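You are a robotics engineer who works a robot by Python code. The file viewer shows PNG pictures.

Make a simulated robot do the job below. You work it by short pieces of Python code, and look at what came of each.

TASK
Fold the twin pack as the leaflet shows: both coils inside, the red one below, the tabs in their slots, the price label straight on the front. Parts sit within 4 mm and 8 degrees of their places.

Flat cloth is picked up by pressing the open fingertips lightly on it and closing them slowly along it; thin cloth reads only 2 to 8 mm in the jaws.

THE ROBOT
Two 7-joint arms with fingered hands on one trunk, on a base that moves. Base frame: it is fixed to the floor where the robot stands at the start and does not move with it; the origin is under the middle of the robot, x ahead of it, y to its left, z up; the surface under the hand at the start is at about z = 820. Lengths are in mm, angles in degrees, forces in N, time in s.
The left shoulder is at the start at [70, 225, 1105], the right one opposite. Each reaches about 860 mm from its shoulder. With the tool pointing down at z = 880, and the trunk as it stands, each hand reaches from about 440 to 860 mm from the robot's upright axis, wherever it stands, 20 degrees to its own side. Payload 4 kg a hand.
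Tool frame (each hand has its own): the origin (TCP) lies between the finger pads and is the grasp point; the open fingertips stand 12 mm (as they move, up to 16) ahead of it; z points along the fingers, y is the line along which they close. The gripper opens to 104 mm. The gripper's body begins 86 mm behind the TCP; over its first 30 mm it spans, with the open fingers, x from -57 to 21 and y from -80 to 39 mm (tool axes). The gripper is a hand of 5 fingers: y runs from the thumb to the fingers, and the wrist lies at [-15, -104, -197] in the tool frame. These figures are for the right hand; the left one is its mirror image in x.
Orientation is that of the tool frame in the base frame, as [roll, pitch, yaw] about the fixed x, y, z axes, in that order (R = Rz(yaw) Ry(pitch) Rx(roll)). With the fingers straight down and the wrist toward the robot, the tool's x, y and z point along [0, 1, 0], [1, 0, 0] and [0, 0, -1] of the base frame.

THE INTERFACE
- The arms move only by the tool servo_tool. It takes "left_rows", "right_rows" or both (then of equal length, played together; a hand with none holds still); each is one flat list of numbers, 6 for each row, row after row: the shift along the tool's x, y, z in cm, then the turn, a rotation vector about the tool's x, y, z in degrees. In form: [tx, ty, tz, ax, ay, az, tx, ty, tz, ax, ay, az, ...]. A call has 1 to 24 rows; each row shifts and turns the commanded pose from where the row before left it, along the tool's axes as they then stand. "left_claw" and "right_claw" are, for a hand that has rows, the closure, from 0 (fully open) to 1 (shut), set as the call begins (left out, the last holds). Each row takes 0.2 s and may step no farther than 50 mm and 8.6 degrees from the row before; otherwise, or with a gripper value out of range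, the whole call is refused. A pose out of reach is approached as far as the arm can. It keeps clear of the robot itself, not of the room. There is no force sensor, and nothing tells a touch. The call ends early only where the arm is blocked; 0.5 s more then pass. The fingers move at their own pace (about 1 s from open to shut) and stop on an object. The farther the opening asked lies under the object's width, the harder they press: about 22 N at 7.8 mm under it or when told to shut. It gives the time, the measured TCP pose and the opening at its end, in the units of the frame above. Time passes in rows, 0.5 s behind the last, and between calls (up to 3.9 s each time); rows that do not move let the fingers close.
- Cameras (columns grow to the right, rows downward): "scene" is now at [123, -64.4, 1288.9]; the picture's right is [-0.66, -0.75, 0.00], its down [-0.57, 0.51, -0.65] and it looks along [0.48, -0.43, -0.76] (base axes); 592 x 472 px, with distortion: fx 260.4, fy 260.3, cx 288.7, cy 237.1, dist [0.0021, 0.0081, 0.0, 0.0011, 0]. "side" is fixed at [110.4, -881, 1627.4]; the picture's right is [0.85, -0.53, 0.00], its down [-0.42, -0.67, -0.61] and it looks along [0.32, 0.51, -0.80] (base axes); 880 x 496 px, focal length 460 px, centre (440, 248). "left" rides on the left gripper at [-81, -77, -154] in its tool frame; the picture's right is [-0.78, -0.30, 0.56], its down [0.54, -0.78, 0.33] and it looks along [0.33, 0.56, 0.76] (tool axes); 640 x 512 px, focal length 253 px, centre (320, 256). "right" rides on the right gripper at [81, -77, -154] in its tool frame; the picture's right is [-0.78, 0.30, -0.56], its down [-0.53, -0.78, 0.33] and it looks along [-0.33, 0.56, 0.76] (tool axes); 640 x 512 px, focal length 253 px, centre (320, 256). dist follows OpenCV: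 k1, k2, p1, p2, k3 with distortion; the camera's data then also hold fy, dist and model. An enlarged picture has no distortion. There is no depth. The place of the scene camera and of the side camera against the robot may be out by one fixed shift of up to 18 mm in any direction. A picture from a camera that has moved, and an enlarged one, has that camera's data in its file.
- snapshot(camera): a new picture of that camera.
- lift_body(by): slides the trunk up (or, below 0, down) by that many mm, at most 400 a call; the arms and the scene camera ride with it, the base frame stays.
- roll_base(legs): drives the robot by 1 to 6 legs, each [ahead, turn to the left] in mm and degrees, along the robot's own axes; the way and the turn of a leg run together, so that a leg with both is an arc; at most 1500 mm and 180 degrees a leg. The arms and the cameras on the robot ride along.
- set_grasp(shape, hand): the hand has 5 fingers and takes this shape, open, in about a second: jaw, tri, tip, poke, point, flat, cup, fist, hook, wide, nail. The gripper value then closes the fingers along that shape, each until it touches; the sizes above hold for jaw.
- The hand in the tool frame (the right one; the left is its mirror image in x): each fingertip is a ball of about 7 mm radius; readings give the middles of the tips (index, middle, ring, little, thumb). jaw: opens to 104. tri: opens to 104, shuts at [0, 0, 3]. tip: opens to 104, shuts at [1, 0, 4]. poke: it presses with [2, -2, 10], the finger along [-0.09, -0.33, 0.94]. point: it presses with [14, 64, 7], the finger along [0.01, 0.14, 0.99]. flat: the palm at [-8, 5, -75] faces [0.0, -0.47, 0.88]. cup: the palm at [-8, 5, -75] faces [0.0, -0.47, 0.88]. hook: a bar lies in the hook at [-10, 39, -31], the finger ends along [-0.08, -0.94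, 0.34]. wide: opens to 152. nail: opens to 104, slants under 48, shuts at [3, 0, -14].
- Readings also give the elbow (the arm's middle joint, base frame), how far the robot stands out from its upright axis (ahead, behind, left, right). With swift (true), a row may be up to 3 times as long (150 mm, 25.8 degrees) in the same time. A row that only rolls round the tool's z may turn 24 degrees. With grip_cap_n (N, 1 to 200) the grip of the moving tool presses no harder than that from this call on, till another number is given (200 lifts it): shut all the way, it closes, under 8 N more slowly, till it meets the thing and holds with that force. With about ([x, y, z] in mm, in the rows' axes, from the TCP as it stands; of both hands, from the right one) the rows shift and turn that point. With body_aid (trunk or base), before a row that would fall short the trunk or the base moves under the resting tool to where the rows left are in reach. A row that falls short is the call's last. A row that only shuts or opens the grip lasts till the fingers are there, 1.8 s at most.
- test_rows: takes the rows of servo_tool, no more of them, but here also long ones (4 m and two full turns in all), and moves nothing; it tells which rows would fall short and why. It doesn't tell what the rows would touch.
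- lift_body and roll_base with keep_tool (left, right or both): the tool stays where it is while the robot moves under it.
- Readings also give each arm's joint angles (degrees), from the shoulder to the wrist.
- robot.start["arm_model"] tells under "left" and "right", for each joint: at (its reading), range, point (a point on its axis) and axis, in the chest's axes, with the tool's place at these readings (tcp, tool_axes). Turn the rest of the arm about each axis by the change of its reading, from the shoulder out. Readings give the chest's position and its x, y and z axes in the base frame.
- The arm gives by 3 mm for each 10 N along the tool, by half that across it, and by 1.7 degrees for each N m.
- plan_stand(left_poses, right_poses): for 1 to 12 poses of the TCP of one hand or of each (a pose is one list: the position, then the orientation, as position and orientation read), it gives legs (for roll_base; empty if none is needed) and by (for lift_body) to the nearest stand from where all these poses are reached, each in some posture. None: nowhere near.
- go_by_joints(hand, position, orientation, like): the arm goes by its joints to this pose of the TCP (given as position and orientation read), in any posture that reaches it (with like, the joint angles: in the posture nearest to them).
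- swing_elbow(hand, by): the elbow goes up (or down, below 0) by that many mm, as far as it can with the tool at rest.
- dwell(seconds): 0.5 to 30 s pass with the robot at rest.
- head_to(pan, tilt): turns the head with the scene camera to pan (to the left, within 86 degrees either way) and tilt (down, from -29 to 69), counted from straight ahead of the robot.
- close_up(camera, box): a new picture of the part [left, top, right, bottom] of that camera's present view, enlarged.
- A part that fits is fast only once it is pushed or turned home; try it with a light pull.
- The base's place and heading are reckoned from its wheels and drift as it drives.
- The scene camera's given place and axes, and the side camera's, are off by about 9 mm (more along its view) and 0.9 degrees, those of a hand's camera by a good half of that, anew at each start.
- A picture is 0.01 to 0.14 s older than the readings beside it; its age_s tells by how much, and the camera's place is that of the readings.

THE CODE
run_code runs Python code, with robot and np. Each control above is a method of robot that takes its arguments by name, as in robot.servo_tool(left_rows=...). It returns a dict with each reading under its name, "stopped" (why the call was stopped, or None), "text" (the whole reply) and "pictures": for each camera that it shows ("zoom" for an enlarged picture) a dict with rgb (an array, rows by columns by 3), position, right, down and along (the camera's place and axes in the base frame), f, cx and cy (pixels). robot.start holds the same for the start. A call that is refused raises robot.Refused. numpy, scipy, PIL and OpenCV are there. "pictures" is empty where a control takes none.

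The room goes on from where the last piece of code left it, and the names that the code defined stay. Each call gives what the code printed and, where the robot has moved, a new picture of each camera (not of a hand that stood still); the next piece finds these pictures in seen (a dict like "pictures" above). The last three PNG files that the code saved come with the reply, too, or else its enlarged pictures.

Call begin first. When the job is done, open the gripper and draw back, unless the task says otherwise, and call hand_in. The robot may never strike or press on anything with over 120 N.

Request:
begin()

```text
The code runs in /workdir/runs/start0.
t: 0.0
left_position: [609.3, -33.1, 1068.5]
left_orientation: [-180.0, 0.1, 90.1]
left_gripper_width: 103.6
left_shape: jaw
left_fingertips: [[-5.5, 57.6, 3.3], [11.2, 59.3, 4.0], [27.9, 60.3, 1.0], [42.8, 57.2, -19.3], [-0.5, -59.0, 2.4]]
left_joint angles: [82.4, -1.4, -46.8, 77.6, 32.6, -109.8, 49.7]
left_elbow: [399.0, 200.9, 1075.4]
right_position: [342.1, -412.1, 1128.6]
right_orientation: [-180.0, 0.0, 90.0]
right_gripper_width: 103.7
right_shape: jaw
right_fingertips: [[6.5, 58.3, 2.6], [-10.5, 59.2, 4.1], [-27.9, 59.0, -0.9], [-43.9, 57.0, -18.8], [-0.1, -58.8, 2.0]]
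right_joint angles: [46.0, 127.9, -19.5, 122.6, 119.8, -65.0, 16.2]
right_elbow: [-60.9, -491.6, 1259.2]
trunk travel left (down, up): [-600.0, 340.0]
robot x, y, heading: [0.8, -0.9, 0.1]
stands out: [686.0, 270.0, 308.0, 565.0]
chest position: [0.4, -0.5, 1105.4]
chest axes: [[1.0, 0.0, -0.0001], [0.0, 1.0, 0.0002], [0.0001, -0.0002, 1.0]]
head pan, tilt: [-41.4, 49.8]
at 0 s; pictures: scene, right, left, side
```

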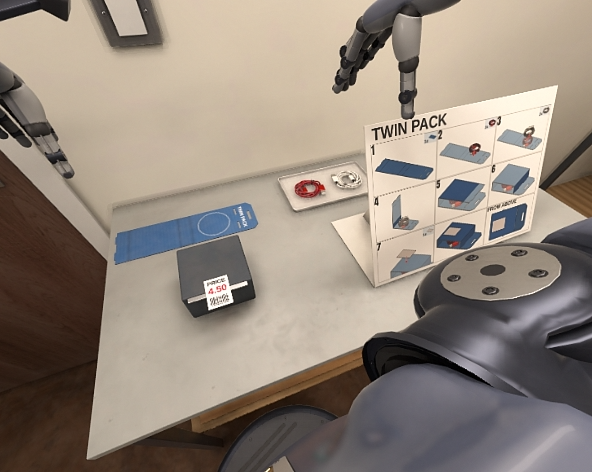

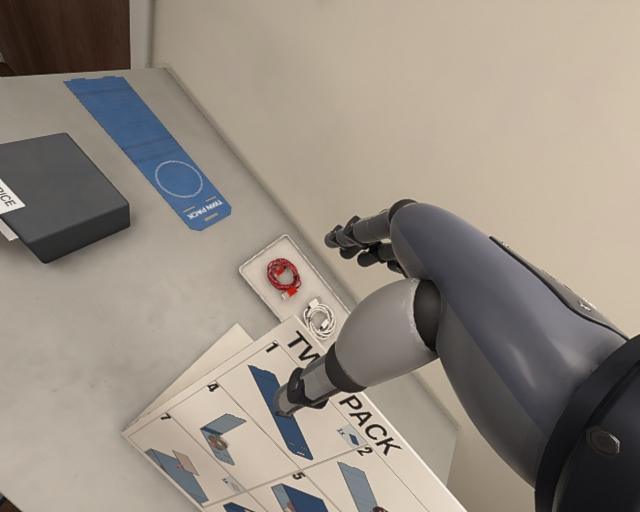

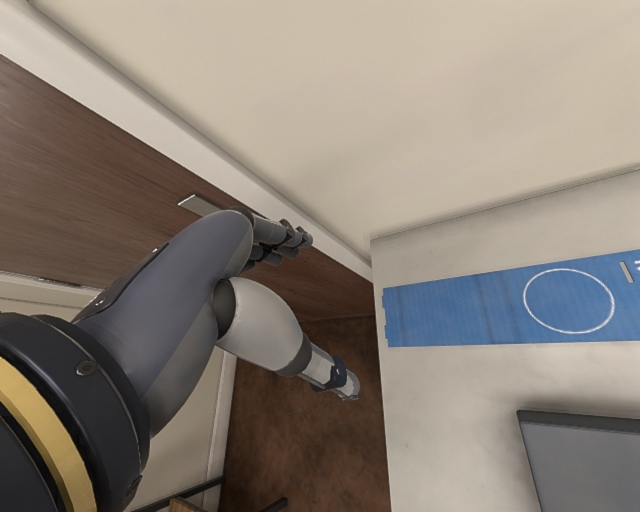

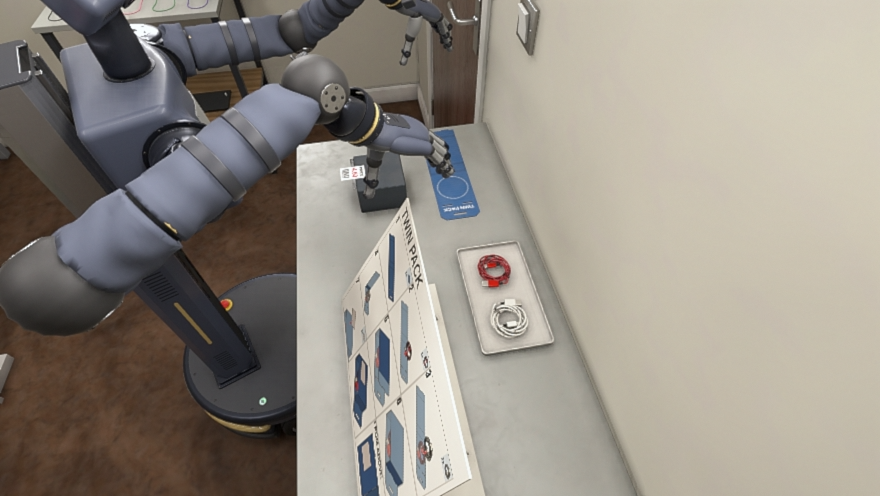

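```python
from PIL import Image
import json
def save(p, name):
    Image.fromarray(np.asarray(p['rgb']).astype(np.uint8)).save(name)
print(robot.start.keys())
print({k:(v if k!='rgb' else v.shape) for k,v in robot.start['pictures']['scene'].items()})
r=robot.close_up(camera='scene', box=[360,80,570,290])
print(r['text'])
print({k:(v if k!='rgb' else v.shape) for k,v in r['pictures']['zoom'].items()})
save(r['pictures']['zoom'],'a.png')
```

```text
dict_keys(['stopped', 'text', 't', 'left_position', 'left_orientation', 'left_gripper_width', 'left_shape', 'left_fingertips', 'left_joint angles', 'left_elbow', 'right_position', 'right_orientation', 'right_gripper_width', 'right_shape', 'right_fingertips', 'right_joint angles', 'right_elbow', 'trunk travel left (down, up)', 'robot x, y, heading', 'stands out', 'chest position', 'chest axes', 'head pan, tilt', 'pictures', 'arm_model'])
{'position': array([ 123. ,  -64.4, 1288.9]), 'right': array([-0.6615, -0.7499,  0.    ]), 'down': array([-0.5728,  0.5053, -0.6454]), 'along': array([ 0.484 , -0.427 , -0.7638]), 'f': 260.4, 'cx': 288.7, 'cy': 237.1, 'fy': 260.3, 'dist': array([0.0021, 0.0081, 0.    , 0.0011, 0.    ]), 'model': 'radial', 'age_s': 0.028, 'rgb': (472, 592, 3)}
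2.27 times; it has an f, cx and cy of its own
{'position': array([ 123. ,  -64.4, 1288.9]), 'right': array([-0.6615, -0.7499,  0.    ]), 'down': array([-0.5728,  0.5053, -0.6454]), 'along': array([ 0.484 , -0.427 , -0.7638]), 'f': 591.7, 'cx': -88.3, 'cy': 355.9, 'age_s': 0.028, 'rgb': (476, 592, 3)}
at 0 s; pictures: a.png
```

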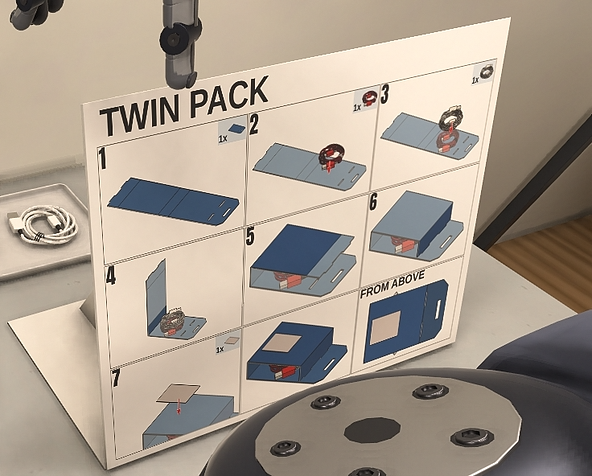

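```python
for i,b in enumerate([[365,125,445,205],[425,110,505,190],[480,95,560,175]]):
    r=robot.close_up(camera='scene', box=b)
    save(r['pictures']['zoom'],f'a{i}.png')
```

```text
at 0 s; pictures: a0.png, a1.png, a2.png
```

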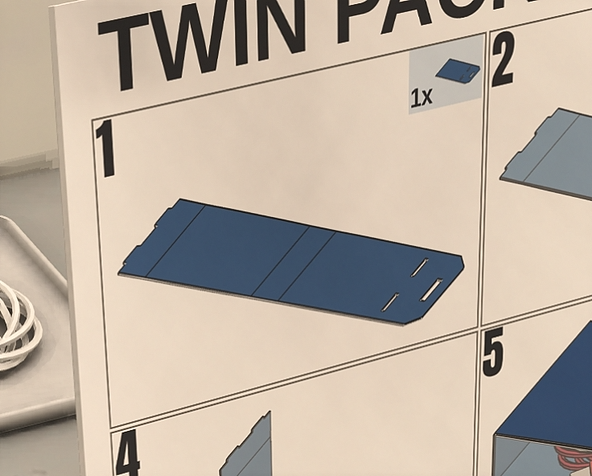

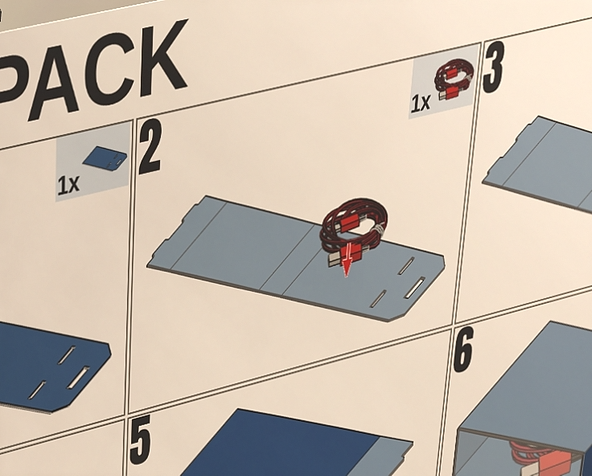

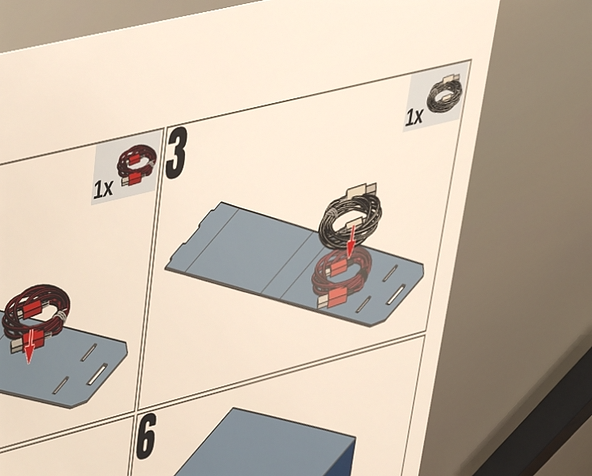

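```python
for i,b in enumerate([[365,180,445,260],[425,165,505,245],[470,150,550,230]]):
    r=robot.close_up(camera='scene', box=b)
    save(r['pictures']['zoom'],f'b{i}.png')
```

```text
at 0 s; pictures: b0.png, b1.png, b2.png
```

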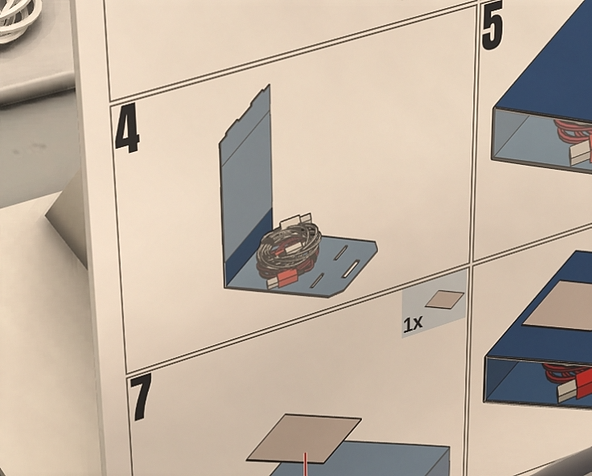

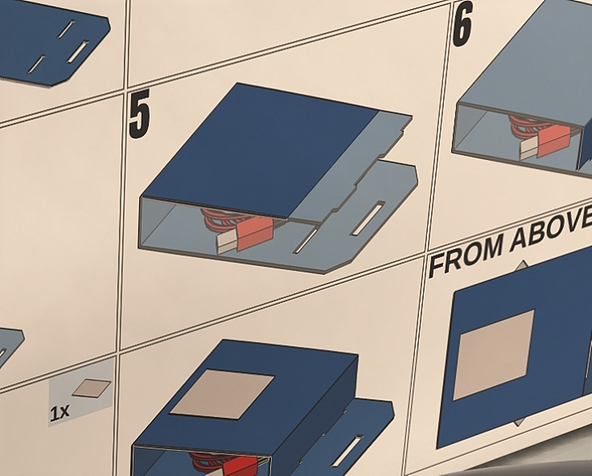

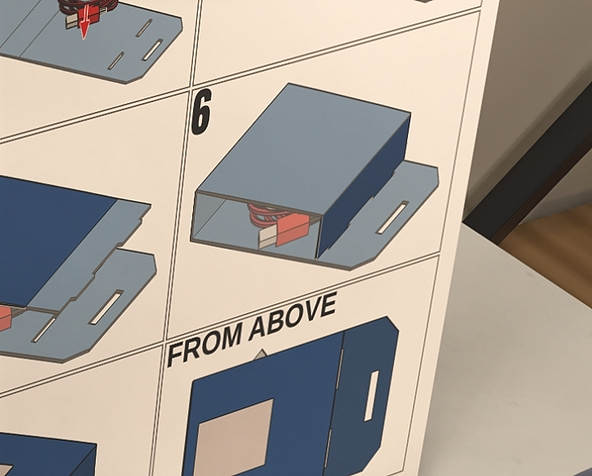

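```python
for i,b in enumerate([[370,225,450,295],[425,200,495,265],[475,190,540,250]]):
    r=robot.close_up(camera='scene', box=b)
    save(r['pictures']['zoom'],f'c{i}.png')
```

```text
at 0 s; pictures: c0.png, c1.png, c2.png
```

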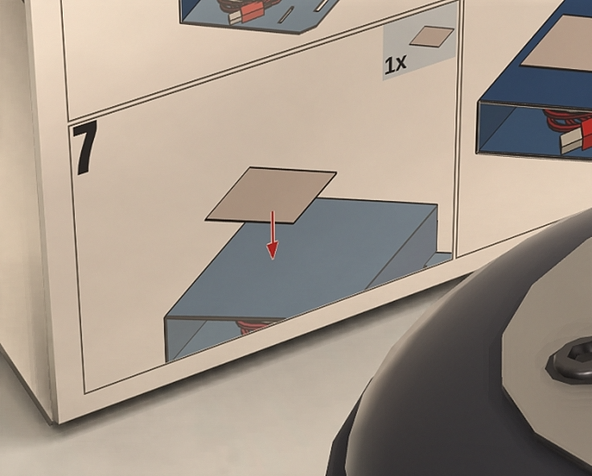

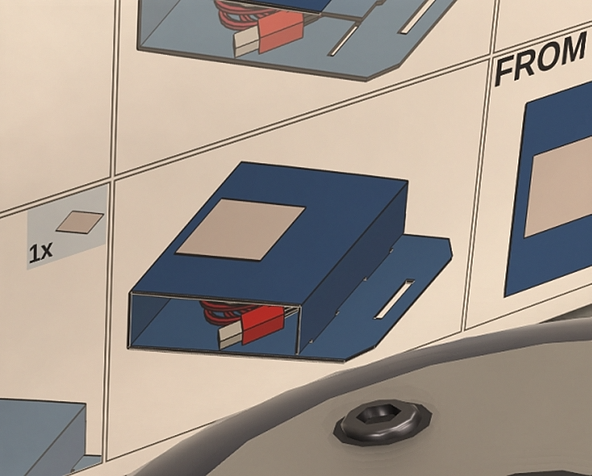

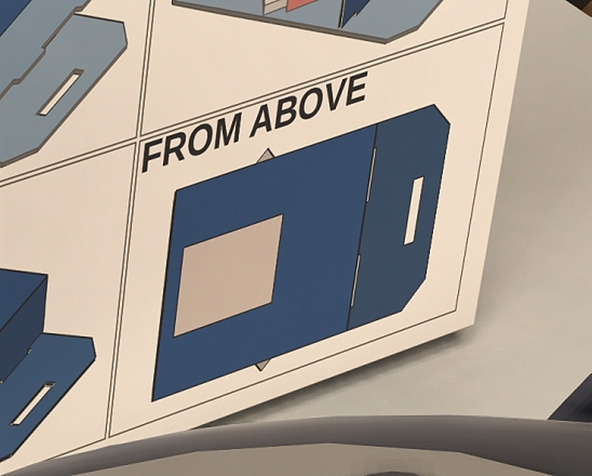

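```python
Z={}
for i,(c,b) in enumerate([('scene',[105,170,275,305]),('scene',[170,235,270,325]),('scene',[275,145,375,225])]):
    r=robot.close_up(camera=c, box=b)
    Z[i]=r['pictures']['zoom']
    save(r['pictures']['zoom'],f'd{i}.png')
```

```text
at 0 s; pictures: d0.png, d1.png, d2.png
```

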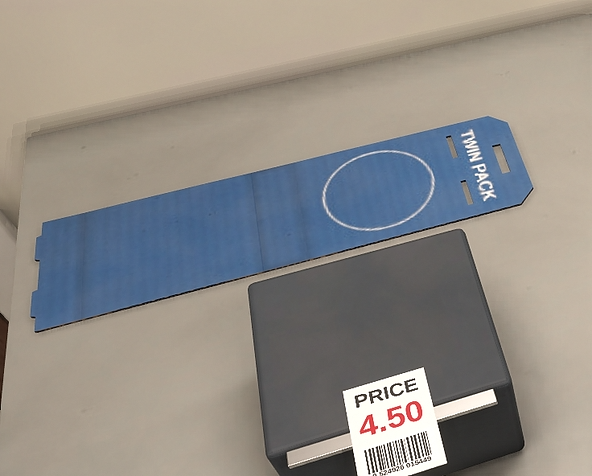

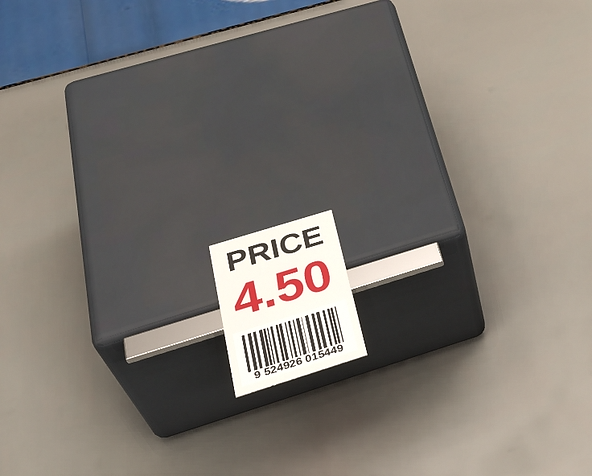

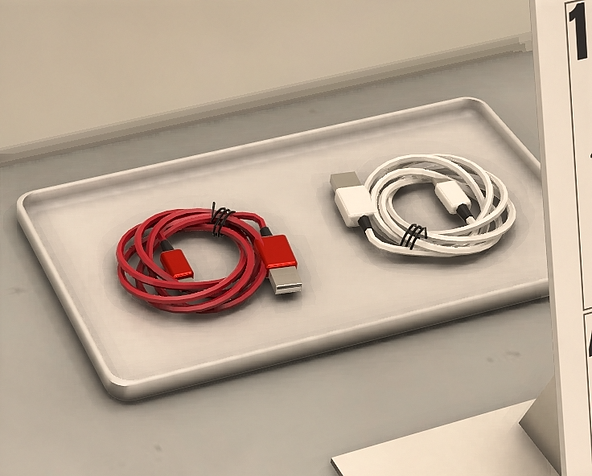

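```python
for i,(c,b) in enumerate([('side',[320,110,520,230]),('side',[430,230,590,360]),('left',[370,200,640,416])]):
    r=robot.close_up(camera=c, box=b)
    Z[i+3]=r['pictures']['zoom']
    save(r['pictures']['zoom'],f'e{i}.png')
print(json.dumps(robot.start['arm_model'],default=lambda o:o.tolist()))
```

```text
{"left": {"at": [82.41, -1.39, -46.8, 77.64, 32.63, -109.8, 49.66], "range": [[-66.0, 170.0], [-23.0, 147.0], [-147.0, 147.0], [2.0, 144.0], [-164.0, 164.0], [-115.0, 115.0], [-172.0, 172.0]], "point": [[69.8, 155.2, 0.0], [69.8, 225.2, 0.0], [167.9, 222.8, -13.0], [398.3, 202.6, -29.9], [445.5, 134.2, 27.8], [505.2, -16.9, 162.1], [538.3, -16.9, 118.2]], "axis": [[0.0, -1.0, 0.0002], [0.132, 0.0002, 0.9913], [-0.991, 0.0242, 0.1319], [-0.1126, -0.6845, -0.7203], [-0.2833, 0.7169, -0.637], [-0.6083, -0.6478, -0.4585], [-0.6016, -0.0005, 0.7988]], "slides": [false, false, false, false, false, false, false], "tcp": [609.6, -31.9, -35.2], "tool_axes": [[-0.0009, 1.0, -0.0001], [1.0, 0.0009, -0.0003], [-0.0003, -0.0001, -1.0]]}, "right": {"at": [45.95, 127.94, -19.53, 122.63, 119.79, -64.96, 16.17], "range": [[-66.0, 170.0], [-23.0, 147.0], [-147.0, 147.0], [2.0, 144.0], [-164.0, 164.0], [-115.0, 115.0], [-172.0, 172.0]], "point": [[69.8, -154.8, 0.1], [69.8, -224.8, 0.1], [26.1, -302.9, 42.4], [-59.1, -489.1, 151.1], [36.8, -479.6, 182.1], [237.0, -426.4, 221.2], [270.1, -426.5, 177.3]], "axis": [[0.0, -1.0, 0.0002], [-0.6952, -0.0001, -0.7188], [-0.442, -0.7886, 0.4276], [-0.302, 0.5796, 0.7569], [0.9497, 0.2522, 0.1857], [0.2223, -0.9604, 0.1678], [0.6019, -0.0002, -0.7986]], "slides": [false, false, false, false, false, false, false], "tcp": [341.4, -411.5, 24.0], "tool_axes": [[0.0001, 1.0, -0.0002], [1.0, -0.0001, 0.0001], [0.0001, -0.0002, -1.0]]}}
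at 0 s; pictures: e0.png, e1.png, e2.png
```

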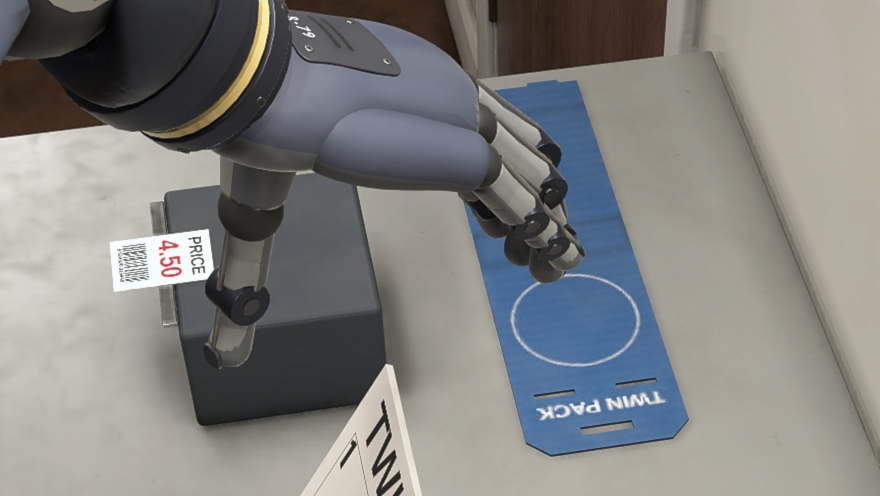

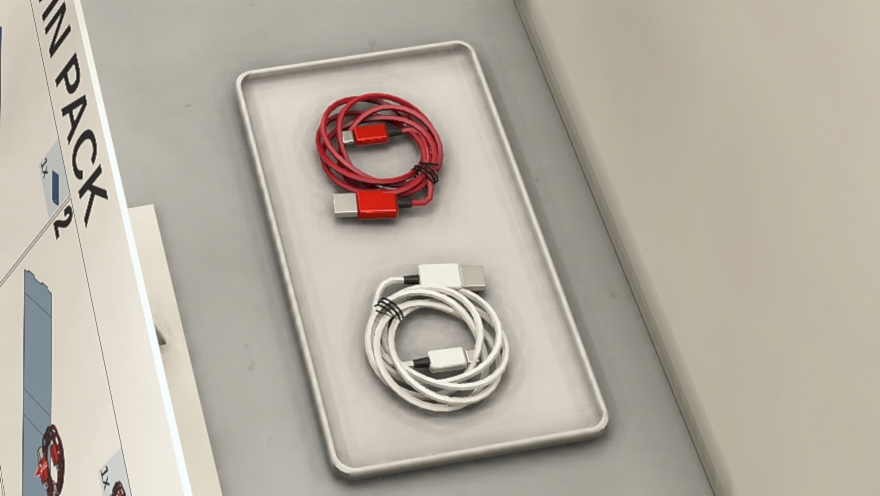

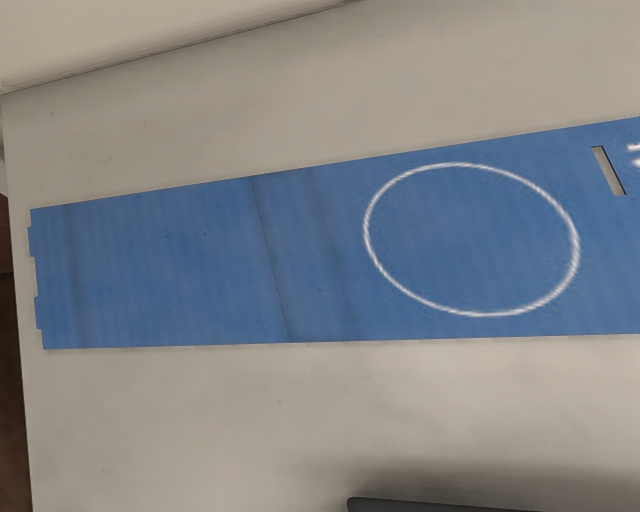

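```python
import cv2
from scipy.spatial.transform import Rotation as Rot
np.set_printoptions(precision=1, suppress=True, linewidth=160)
def ray(p,u,v):
    f=p['f']; fy=p.get('fy',f)
    x=(u-p['cx'])/f; y=(v-p['cy'])/fy
    if p.get('dist') is not None:
        K=np.array([[f,0,p['cx']],[0,fy,p['cy']],[0,0,1.]])
        x,y=cv2.undistortPoints(np.array([[[u,v]]],float),K,np.array(p['dist'],float))[0,0]
    d=x*np.array(p['right'])+y*np.array(p['down'])+np.array(p['along'])
    return np.array(p['position'],float), d/np.linalg.norm(d)
def onz(p,u,v,z):
    o,d=ray(p,u,v); return o+d*(z-o[2])/d[2]
def tri(*obs):
    A=np.zeros((3,3));b=np.zeros(3);R=[]
    for p,u,v in obs:
        o,d=ray(p,u,v);M=np.eye(3)-np.outer(d,d);A+=M;b+=M@o;R.append((o,M))
    X=np.linalg.solve(A,b)
    return X,np.array([np.linalg.norm(M@(X-o)) for o,M in R])
def proj(p,X):
    d=np.array(X,float)-np.array(p['position'])
    x=d@np.array(p['right']);y=d@np.array(p['down']);z=d@np.array(p['along'])
    x/=z;y/=z
    if p.get('dist') is not None:
        k1,k2,p1,p2,k3=p['dist'];r2=x*x+y*y
        s=1+k1*r2+k2*r2*r2+k3*r2**3
        x,y=x*s+2*p1*x*y+p2*(r2+2*x*x), y*s+p1*(r2+2*y*y)+2*p2*x*y
    return np.array([p['cx']+p['f']*x,p['cy']+p.get('fy',p['f'])*y])
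S0=robot.start['pictures']
print('blank scene'); 
for n,uv in dict(farL=(43,222),nearL=(35,333),farR=(488,116),farR2=(506,123),nearR=(522,204),nearR2=(534,188),c1far=(250,173),c1near=(262,273),circ=(378,190)).items(): print(n,onz(Z[0],*uv,820))
print('blank left');
for n,uv in dict(farL=(31,209),nearL=(43,349),c1far=(250,177),c1near=(290,342),c2far=(308,167),c2near=(356,341),c0far=(66,205),c0near=(85,348),circ=(471,239)).items(): print(n,onz(Z[5],*uv,820))
print('blank side');
for n,uv in dict(farL=(578,82),farR=(689,419),farR2=(672,438),nearR=(527,443),nearR2=(552,456),circ=(575,320)).items(): print(n,onz(Z[3],*uv,820))
print('tri farL',tri((Z[0],43,222),(Z[5],31,209),(Z[3],578,82)))
print('tri farR',tri((Z[0],488,116),(Z[3],689,419)))
print('label',tri((Z[1],209,242),(Z[3],208,230)),tri((Z[1],333,210),(Z[3],213,279)),tri((Z[1],367,355),(Z[3],114,291)),tri((Z[1],236,396),(Z[3],110,242)))
print('disp',tri((Z[1],66,86),(Z[3],353,175)),tri((Z[1],393,2),(Z[3],381,312)),tri((Z[1],463,228),(Z[3],181,338)),tri((Z[1],93,343),(Z[3],166,192)))
print('red',tri((Z[2],195,258),(Z[4],380,143)),'white',tri((Z[2],438,205),(Z[4],437,348)))
print('table',[onz(S0['scene'],u,v,820) for u,v in [(113,205),(88,459),(360,347)]])
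print('leaflet',tri((S0['scene'],365,126),(S0['side'],408,199)),tri((S0['scene'],558,86),(S0['side'],471,479)),onz(S0['scene'],376,287,820),onz(S0['scene'],332,222,820),onz(S0['scene'],532,231,820))
```

```text
blank scene
farL [700.6 -28.3 820. ]
nearL [609.6   6.9 820. ]
farR [ 586.7 -319.5  820. ]
farR2 [ 571.3 -325.2  820. ]
nearR [ 496.6 -284.7  820. ]
nearR2 [ 503.3 -300.2  820. ]
c1far [ 650.3 -156.   820. ]
c1near [ 560.1 -120.6  820. ]
circ [ 574.8 -216.3  820. ]
blank left
farL [696.1 -24.3 820. ]
nearL [608.9  10.7 820. ]
c1far [ 645.5 -150.4  820. ]
c1near [ 559.1 -116.1  820. ]
c2far [ 635.5 -177.6  820. ]
c2near [ 548.3 -142.4  820. ]
c0far [686.  -47.3 820. ]
c0near [598.8 -14.6 820. ]
circ [ 570.  -211.9  820. ]
blank side
farL [686.6 -33.5 820. ]
farR [ 576.  -318.2  820. ]
farR2 [ 559.5 -324.8  820. ]
nearR [ 488.3 -284.4  820. ]
nearR2 [ 495.  -300.1  820. ]
circ [ 564.1 -217.7  820. ]
tri farL (array([694.2, -27.2, 819.8]), array([4.4, 3.3, 6.3]))
tri farR (array([ 578.6, -317.6,  822.9]), array([3.9, 3.9]))
label (array([ 389.9, -108.7,  896.5]), array([4.3, 4.3])) (array([ 374.4, -145.6,  896.1]), array([3.8, 3.8])) (array([ 324.2, -125. ,  895.2]), array([3.3, 3.3])) (array([338.9, -88. , 895.3]), array([3.5, 3.5]))
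disp (array([ 485.1, -103.5,  890. ]), array([4.9, 4.9])) (array([ 440.9, -213.5,  892. ]), array([3., 3.])) (array([ 341.1, -174.5,  893.6]), array([4.3, 4.3])) (array([384.5, -63.9, 893.1]), array([3.9, 3.9]))
red (array([ 504.1, -471.9,  834. ]), array([2.2, 2.2])) white (array([ 456.3, -588.4,  831.1]), array([3.7, 3.7]))
table [array([808.7, -53.1, 820. ]), array([304.7, 139.7, 820. ]), array([ 151., -254.,  820.])]
leaflet (array([ 341.2, -419.1, 1086.8]), array([2.1, 2.1])) (array([ 193.3, -812.5, 1087.6]), array([0.8, 0.8])) [ 203.8 -371.5  820. ] [ 385.9 -439.4  820. ] [  51.5 -773.2  820. ]
at 0 s; pictures: none, as the robot has not moved
```

```python
import time
LZ=[]
for y0 in (80,140,200,230):
    for x0 in (355,425,480):
        r=robot.close_up(camera='scene', box=[x0,y0,x0+82,y0+66]); LZ.append(r['pictures']['zoom'])
print(r['text'], LZ[0]['f'])
zl=robot.close_up(camera='scene', box=[360,80,570,290])['pictures']['zoom']
# leaflet plane from corners in zl
TL=tri((zl,83,103),(S0['side'],408,199))[0]; TR=tri((zl,511,17),(S0['side'],471,479))[0]
print(TL,TR,np.linalg.norm(TL-TR))
# grid corners in zl (3x3 grid): use PnP-like fit of a rectangle with equal cells
obs={(0,0):(97.5,148),(1,0):(246,117),(2,0):(380,87),(3,0):(498,62),(0,1):(103.5,265),(1,1):(243,227),(2,1):(368,193),(3,1):(479,162),(0,2):(108,369),(1,2):(241,327),(2,2):(358,289),(3,2):(463,255),(0,3):(113,458),(3,3):(448,336)}
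from scipy.optimize import least_squares
def res(x):
    R=Rot.from_rotvec(x[:3]).as_matrix();o=x[3:6];h=x[6];w=130
    return np.concatenate([proj(zl,o+R[:,0]*w*i+R[:,1]*h*j)-np.array(uv) for (i,j),uv in obs.items()])
ex=(TR-TL)/np.linalg.norm(TR-TL);ey=np.array([204,-371,820.])-TL;ey-=ex*(ey@ex);ey/=np.linalg.norm(ey)
x0=np.r_[Rot.from_matrix(np.c_[ex,ey,np.cross(ex,ey)]).as_rotvec(),TL+ex*10+ey*40,83]
s=least_squares(res,x0);print(s.x,np.abs(s.fun).max())
LR=Rot.from_rotvec(s.x[:3]).as_matrix();Lo=s.x[3:6];Lh=s.x[6]
def rect_panel(i,j,sc=8):
    W=int(130*sc);H=int(Lh*sc)
    a,b=np.meshgrid(np.arange(W)/sc+130*i,np.arange(H)/sc+Lh*j)
    P=Lo+a[...,None]*LR[:,0]+b[...,None]*LR[:,1]
    acc=np.zeros((H,W,3));ws=np.zeros((H,W,1))+1e-9
    for p in LZ:
        d=P-p['position'];z=d@p['along'];u=(p['cx']+p['f']*(d@p['right'])/z).astype(np.float32);v=(p['cy']+p['f']*(d@p['down'])/z).astype(np.float32)
        h,w=p['rgb'].shape[:2]
        wt=np.clip(np.minimum(np.minimum(u,w-1-u),np.minimum(v,h-1-v)),0,None)[...,None]**3
        acc+=wt*cv2.remap(p['rgb'].astype(np.float32),u,v,cv2.INTER_CUBIC);ws+=wt
    return np.clip(acc/ws,0,255).astype(np.uint8)
PAN={(i,j):rect_panel(i,j) for i in range(3) for j in range(3)}
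for k in [(1,0),(2,0),(2,2)]: Image.fromarray(PAN[k]).save(f'p{k[0]}{k[1]}.png')
```

```text
7.25 times; it has an f, cx and cy of its own 1881.8
[ 341.8 -418.7 1086.8] [ 193.7 -812.7 1088.9] 420.8966879379987
[  -1.3    1.9   -1.1  318.5 -406.9 1068.8   83.7] 1.7926072678038167
at 0 s; pictures: p10.png, p20.png, p22.png
```

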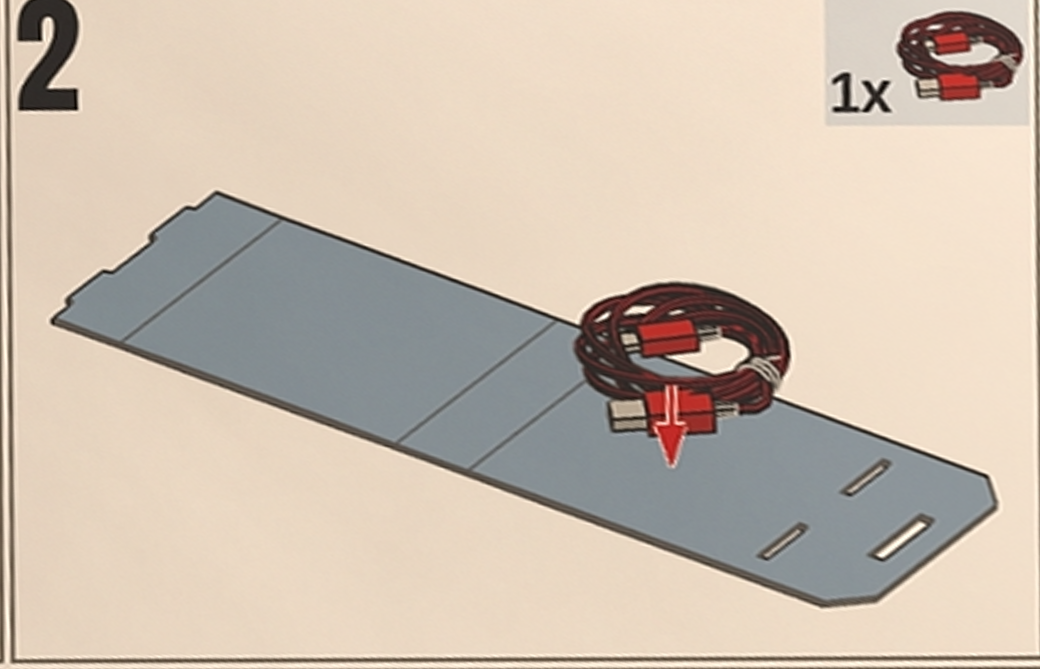

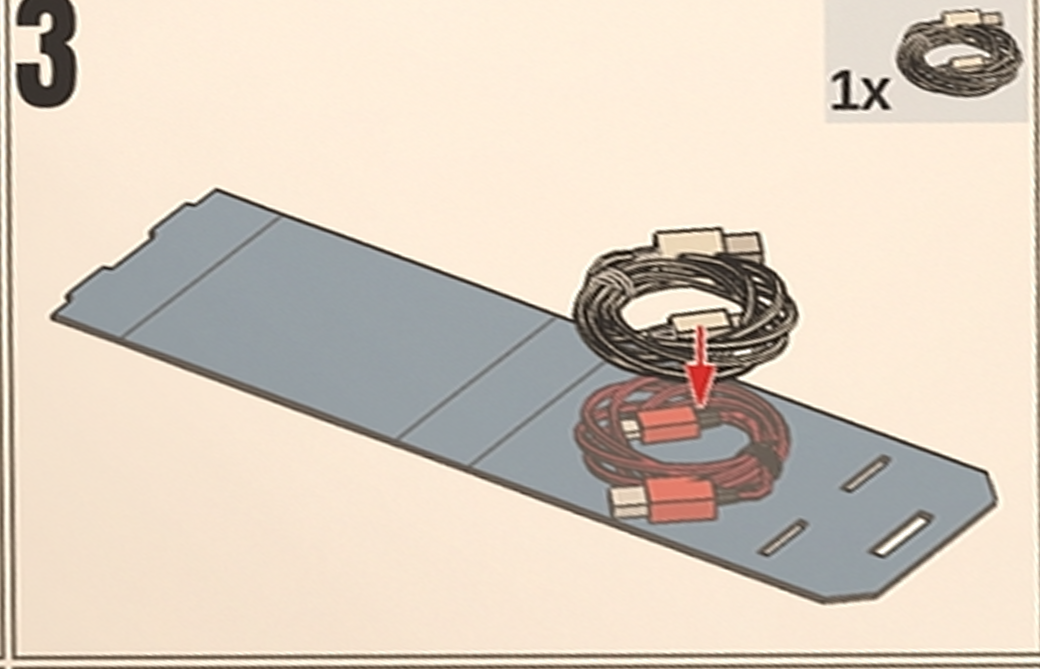

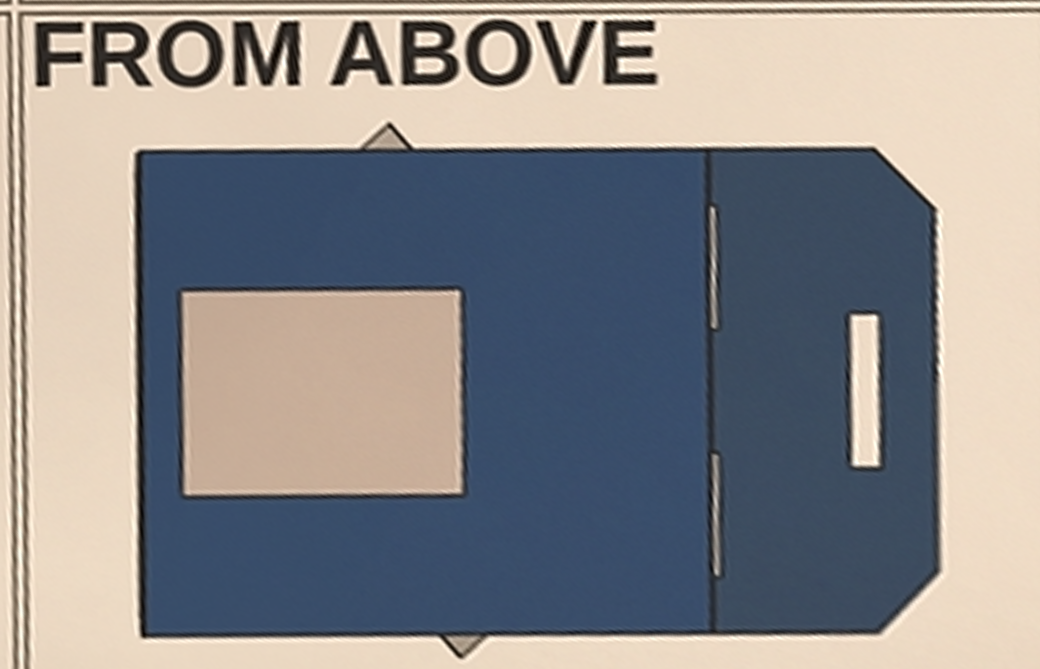

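```python
for k in [(0,1),(1,1),(1,2)]: Image.fromarray(PAN[k]).save(f'p{k[0]}{k[1]}.png')
```

```text
at 0 s; pictures: p01.png, p11.png, p12.png
```

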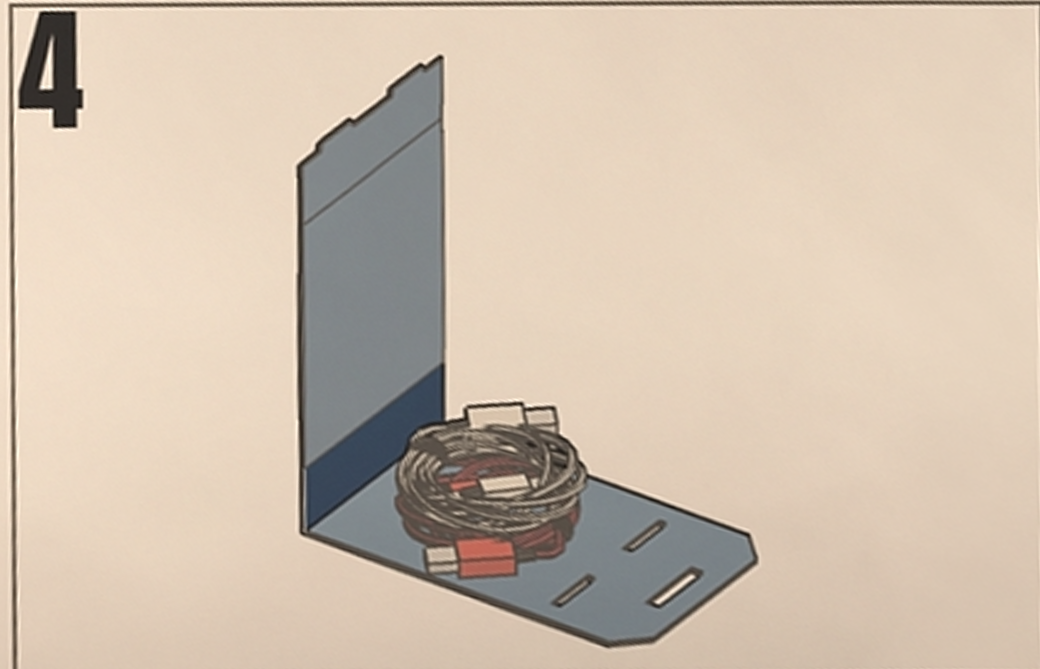

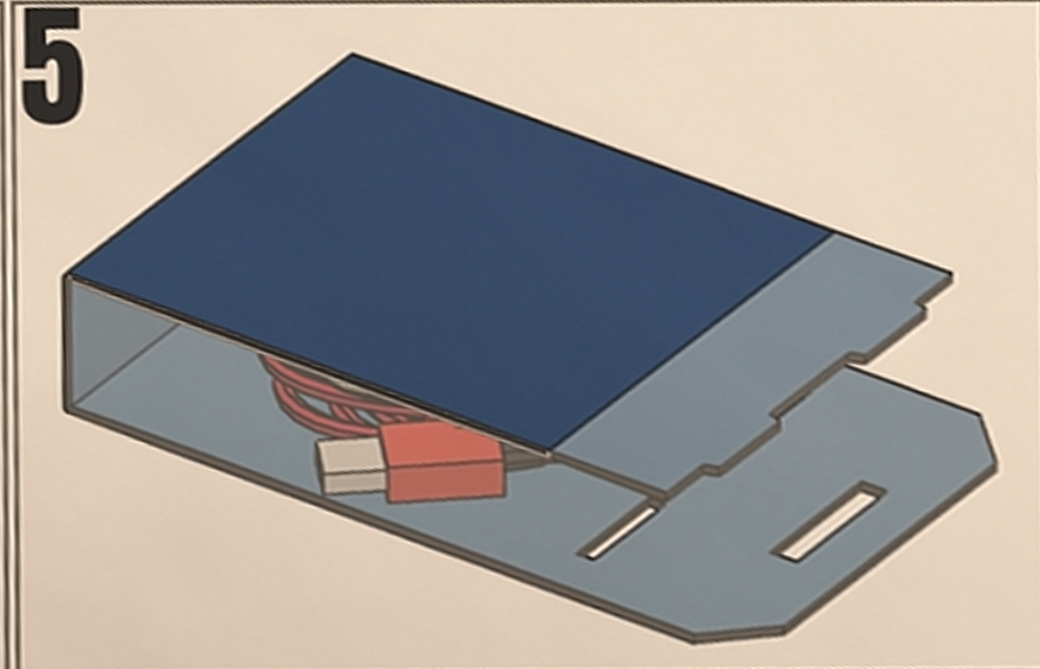

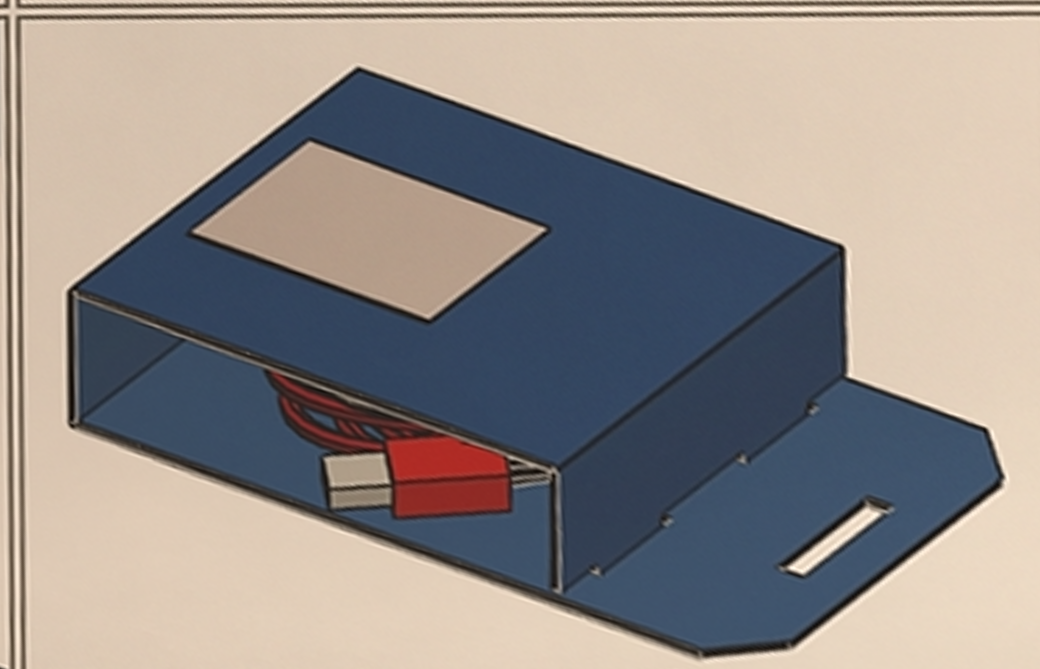

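```python
TH=np.radians(-21.2)
RT=Rot.from_euler('z',TH).as_matrix()   # table -> base
def T2B(p): return RT@np.array(p,float)
def B2T(p): return RT.T@np.array(p,float)
from PIL import ImageDraw
def ortho(p,X0,X1,Y0,Y1,z,sc=6,grid=10,name=None,marks=()):
    # picture up = +X', left = +Y'
    W=int((Y1-Y0)*sc);H=int((X1-X0)*sc)
    yy,xx=np.meshgrid(Y1-np.arange(W)/sc,X1-np.arange(H)/sc)
    P=np.stack([xx,yy,np.full_like(xx,z)],-1)@RT.T
    d=P-p['position'];zz=d@p['along'];u=(p['cx']+p['f']*(d@p['right'])/zz).astype(np.float32);v=(p['cy']+p.get('fy',p['f'])*(d@p['down'])/zz).astype(np.float32)
    a=cv2.remap(np.ascontiguousarray(p['rgb']).astype(np.uint8),u,v,cv2.INTER_CUBIC)
    im=Image.fromarray(a)
    if grid:
        dr=ImageDraw.Draw(im,'RGBA')
        for X in range(int(np.ceil(X0/grid))*grid,int(X1)+1,grid):
            dr.line([(0,(X1-X)*sc),(W,(X1-X)*sc)],fill=(255,255,0,70));dr.text((1,(X1-X)*sc),str(X),fill=(255,0,255,255))
        for Y in range(int(np.ceil(Y0/grid))*grid,int(Y1)+1,grid):
            dr.line([((Y1-Y)*sc,0),((Y1-Y)*sc,H)],fill=(255,255,0,70));dr.text(((Y1-Y)*sc+1,1),str(Y),fill=(255,0,255,255))
        for m in marks:
            x,y=(Y1-m[1])*sc,(X1-m[0])*sc;r=m[2]*sc if len(m)>2 else 3
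            dr.ellipse([x-r,y-r,x+r,y+r],outline=(0,255,0,255))
    if name: im.save(name)
    return im
r=robot.close_up(camera='side', box=[450,240,570,345]);zs=r['pictures']['zoom']
ortho(zs,580,700,-440,-200,830,sc=5,name='o1.png')
ortho(Z[2],580,700,-440,-200,830,sc=5,name='o2.png')
ortho(Z[0],540,680,-120,250,822,sc=4,name='o3.png')
```

```text
at 0 s; pictures: o1.png, o2.png, o3.png
```

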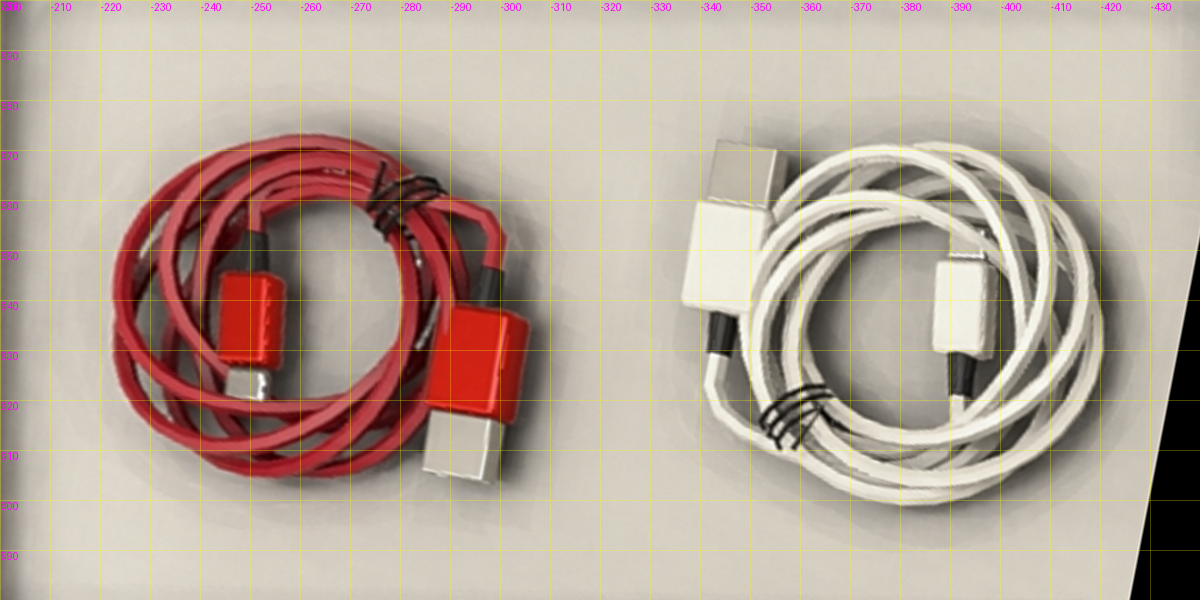

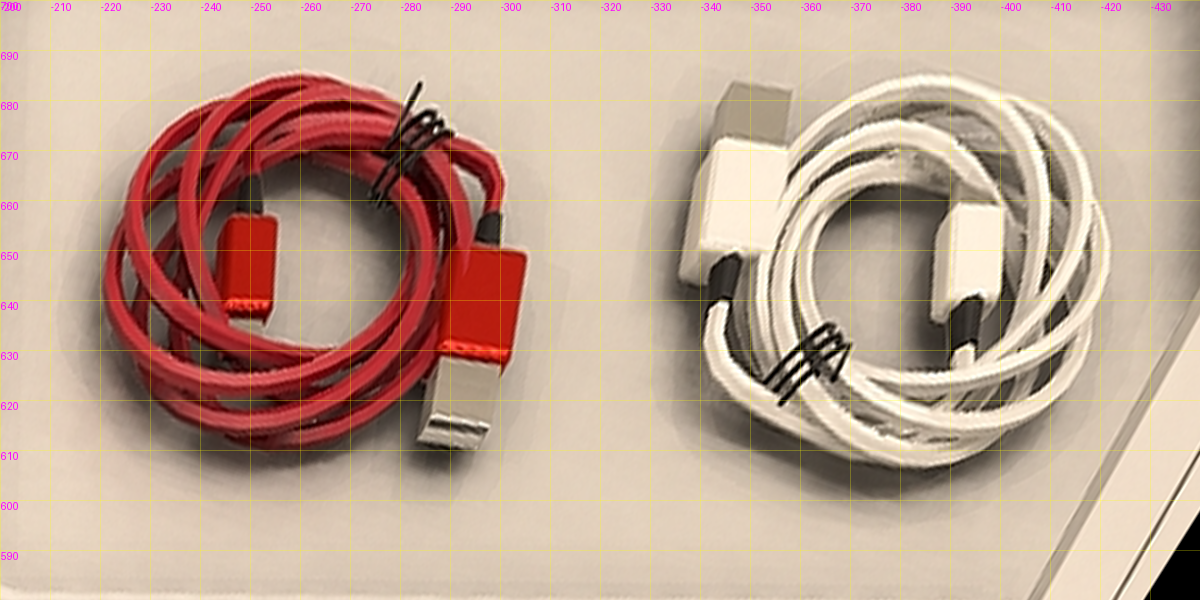

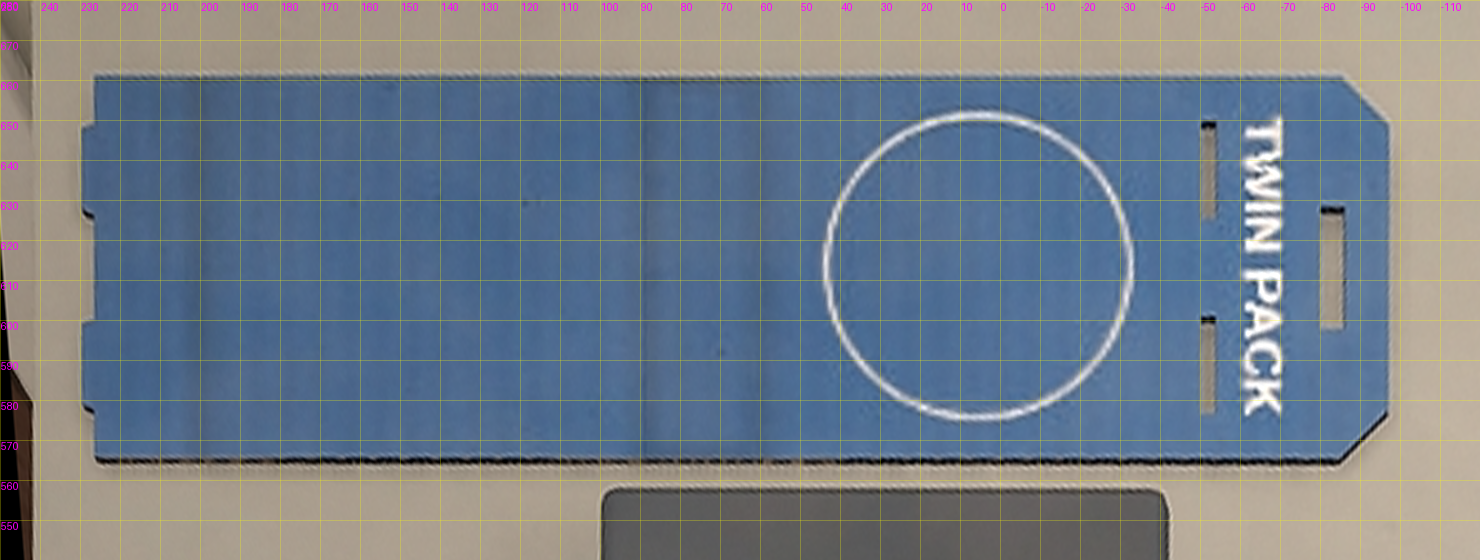

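```python
AM=robot.start['arm_model']
ST={k:v for k,v in robot.start.items() if k not in('pictures','arm_model')}
LOG=[]
def upd(r):
    for k,v in r.items():
        if k not in ('pictures',): ST[k]=v
    if r.get('stopped'): print('STOPPED:',r['stopped'])
    return r
def eul2R(e): return Rot.from_euler('xyz',e,degrees=True).as_matrix()
def R2eul(R): return Rot.from_matrix(R).as_euler('xyz',degrees=True)
def Rz(a): return Rot.from_euler('z',a,degrees=True).as_matrix()
def Rx(a): return Rot.from_euler('x',a,degrees=True).as_matrix()
def Ry(a): return Rot.from_euler('y',a,degrees=True).as_matrix()
RD=np.array([[0,1,0],[1,0,0],[0,0,-1.]])
def down(yaw): return Rz(yaw)@RD     # tool y along yaw (table frame)
def pose(h):  # table frame
    return B2T(ST[h+'_position']), RT.T@eul2R(ST[h+'_orientation'])
def tips(h):
    p,R=pose(h); return p+np.array(ST[h+'_fingertips'])@R.T
def chest():
    return B2T(ST['chest position']), RT.T@np.array(ST['chest axes']).T
def fk(h,q,ch=None):
    m=AM[h];R=np.eye(3);t=np.zeros(3);pts=[]
    for i in range(7):
        a=np.array(m['axis'][i]);a=a/np.linalg.norm(a);p=np.array(m['point'][i])
        pts.append(R@p+t)
        Ri=Rot.from_rotvec(a*np.radians(q[i]-m['at'][i])).as_matrix()
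        t=t+R@(p-Ri@p);R=R@Ri
    P=R@np.array(m['tcp'])+t;RR=R@np.array(m['tool_axes']).T
    c,Rc=ch if ch is not None else chest()
    return c+Rc@P,Rc@RR,c+np.array(pts)@Rc.T
def ik(h,P,R,q0=None,ch=None,elbow=None,w=0.002):
    rg=np.array(AM[h]['range']);q0=np.array(ST[h+'_joint angles'] if q0 is None else q0,float)
    def f(q):
        p,r,pts=fk(h,q,ch)
        e=[p-P,200*Rot.from_matrix(r.T@R).as_rotvec(),w*(q-q0)]
        if elbow is not None: e.append(0.003*(pts[3]-elbow))
        return np.concatenate(e)
    s=least_squares(f,np.clip(q0,rg[:,0]+2.1,rg[:,1]-2.1),bounds=(rg[:,0]+2,rg[:,1]-2))
    return s.x,np.linalg.norm(s.fun[:6]),fk(h,s.x,ch)[2]
def show(h):
    p,R=pose(h);print(h,'p',p,'y',np.round(R[:,1],3).tolist(),'z',np.round(R[:,2],3).tolist(),'w',ST[h+'_gripper_width'],'elb',B2T(ST[h+'_elbow']),'q',np.array(ST[h+'_joint angles']))
for h in('left','right'):
    show(h);print(fk(h,ST[h+'_joint angles'])[0],fk(h,ST[h+'_joint angles'])[2])
for i,(pan,tilt) in enumerate([(-85,35),(0,50),(80,40)]):
    r=upd(robot.head_to(pan=pan,tilt=tilt)); 
    p=r['pictures'].get('scene') or robot.snapshot(camera='scene')['pictures']['scene']
    save(p,f'h{i}.png')
print(r['text'])
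```

```text
left p [ 580.   189.5 1068.5] y [0.932, 0.363, -0.0] z [0.001, -0.002, -1.0] w 103.6 elb [ 299.3  331.6 1075.4] q [  82.4   -1.4  -46.8   77.6   32.6 -109.8   49.7]
[ 580.6  190.5 1070. ] [[   9.5  169.6 1105.4]
 [ -15.8  234.9 1105.4]
 [  76.5  268.1 1092.4]
 [ 298.6  332.5 1075.4]
 [ 367.4  285.9 1133.1]
 [ 477.9  166.6 1267.3]
 [ 508.7  178.6 1223.4]]
right p [ 468.  -260.5 1128.6] y [0.932, 0.362, -0.0] z [-0.0, -0.0, -1.0] w 103.7 elb [ 121.  -480.4 1259.2] q [ 46.  127.9 -19.5 122.6 119.8 -65.   16.2]
[ 467.7 -260.4 1129.6] [[ 121.6 -119.4 1105.5]
 [ 146.9 -184.7 1105.4]
 [ 134.4 -273.3 1147.7]
 [ 122.4 -477.8 1256.2]
 [ 208.3 -434.3 1287.3]
 [ 375.6 -312.3 1326.8]
 [ 406.6 -300.4 1282.9]]
t: 5.4
left_position: [609.3, -33.1, 1068.5]
left_orientation: [-180.0, 0.1, 90.1]
left_gripper_width: 103.6
left_shape: jaw
left_fingertips: [[-5.5, 57.6, 3.3], [11.2, 59.3, 4.0], [27.9, 60.3, 1.0], [42.8, 57.2, -19.3], [-0.5, -59.0, 2.4]]
left_joint angles: [82.4, -1.4, -46.8, 77.6, 32.6, -109.8, 49.7]
left_elbow: [399.0, 200.9, 1075.4]
right_position: [342.1, -412.1, 1128.6]
right_orientation: [-180.0, 0.0, 90.0]
right_gripper_width: 103.7
right_shape: jaw
right_fingertips: [[6.5, 58.3, 2.6], [-10.5, 59.2, 4.1], [-27.9, 59.0, -0.9], [-43.9, 57.0, -18.8], [-0.1, -58.8, 2.0]]
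right_joint angles: [45.9, 127.9, -19.5, 122.6, 119.8, -65.0, 16.2]
right_elbow: [-60.9, -491.6, 1259.2]
trunk travel left (down, up): [-600.0, 340.0]
robot x, y, heading: [0.8, -0.9, 0.1]
stands out: [686.0, 270.0, 308.0, 565.0]
chest position: [0.3, -0.5, 1105.4]
chest axes: [[1.0, 0.0, -0.0001], [0.0, 1.0, 0.0002], [0.0001, -0.0002, 1.0]]
head pan, tilt: [79.9, 40.1]
at 5 s; pictures: scene, side, h0.png, h1.png, h2.png
```

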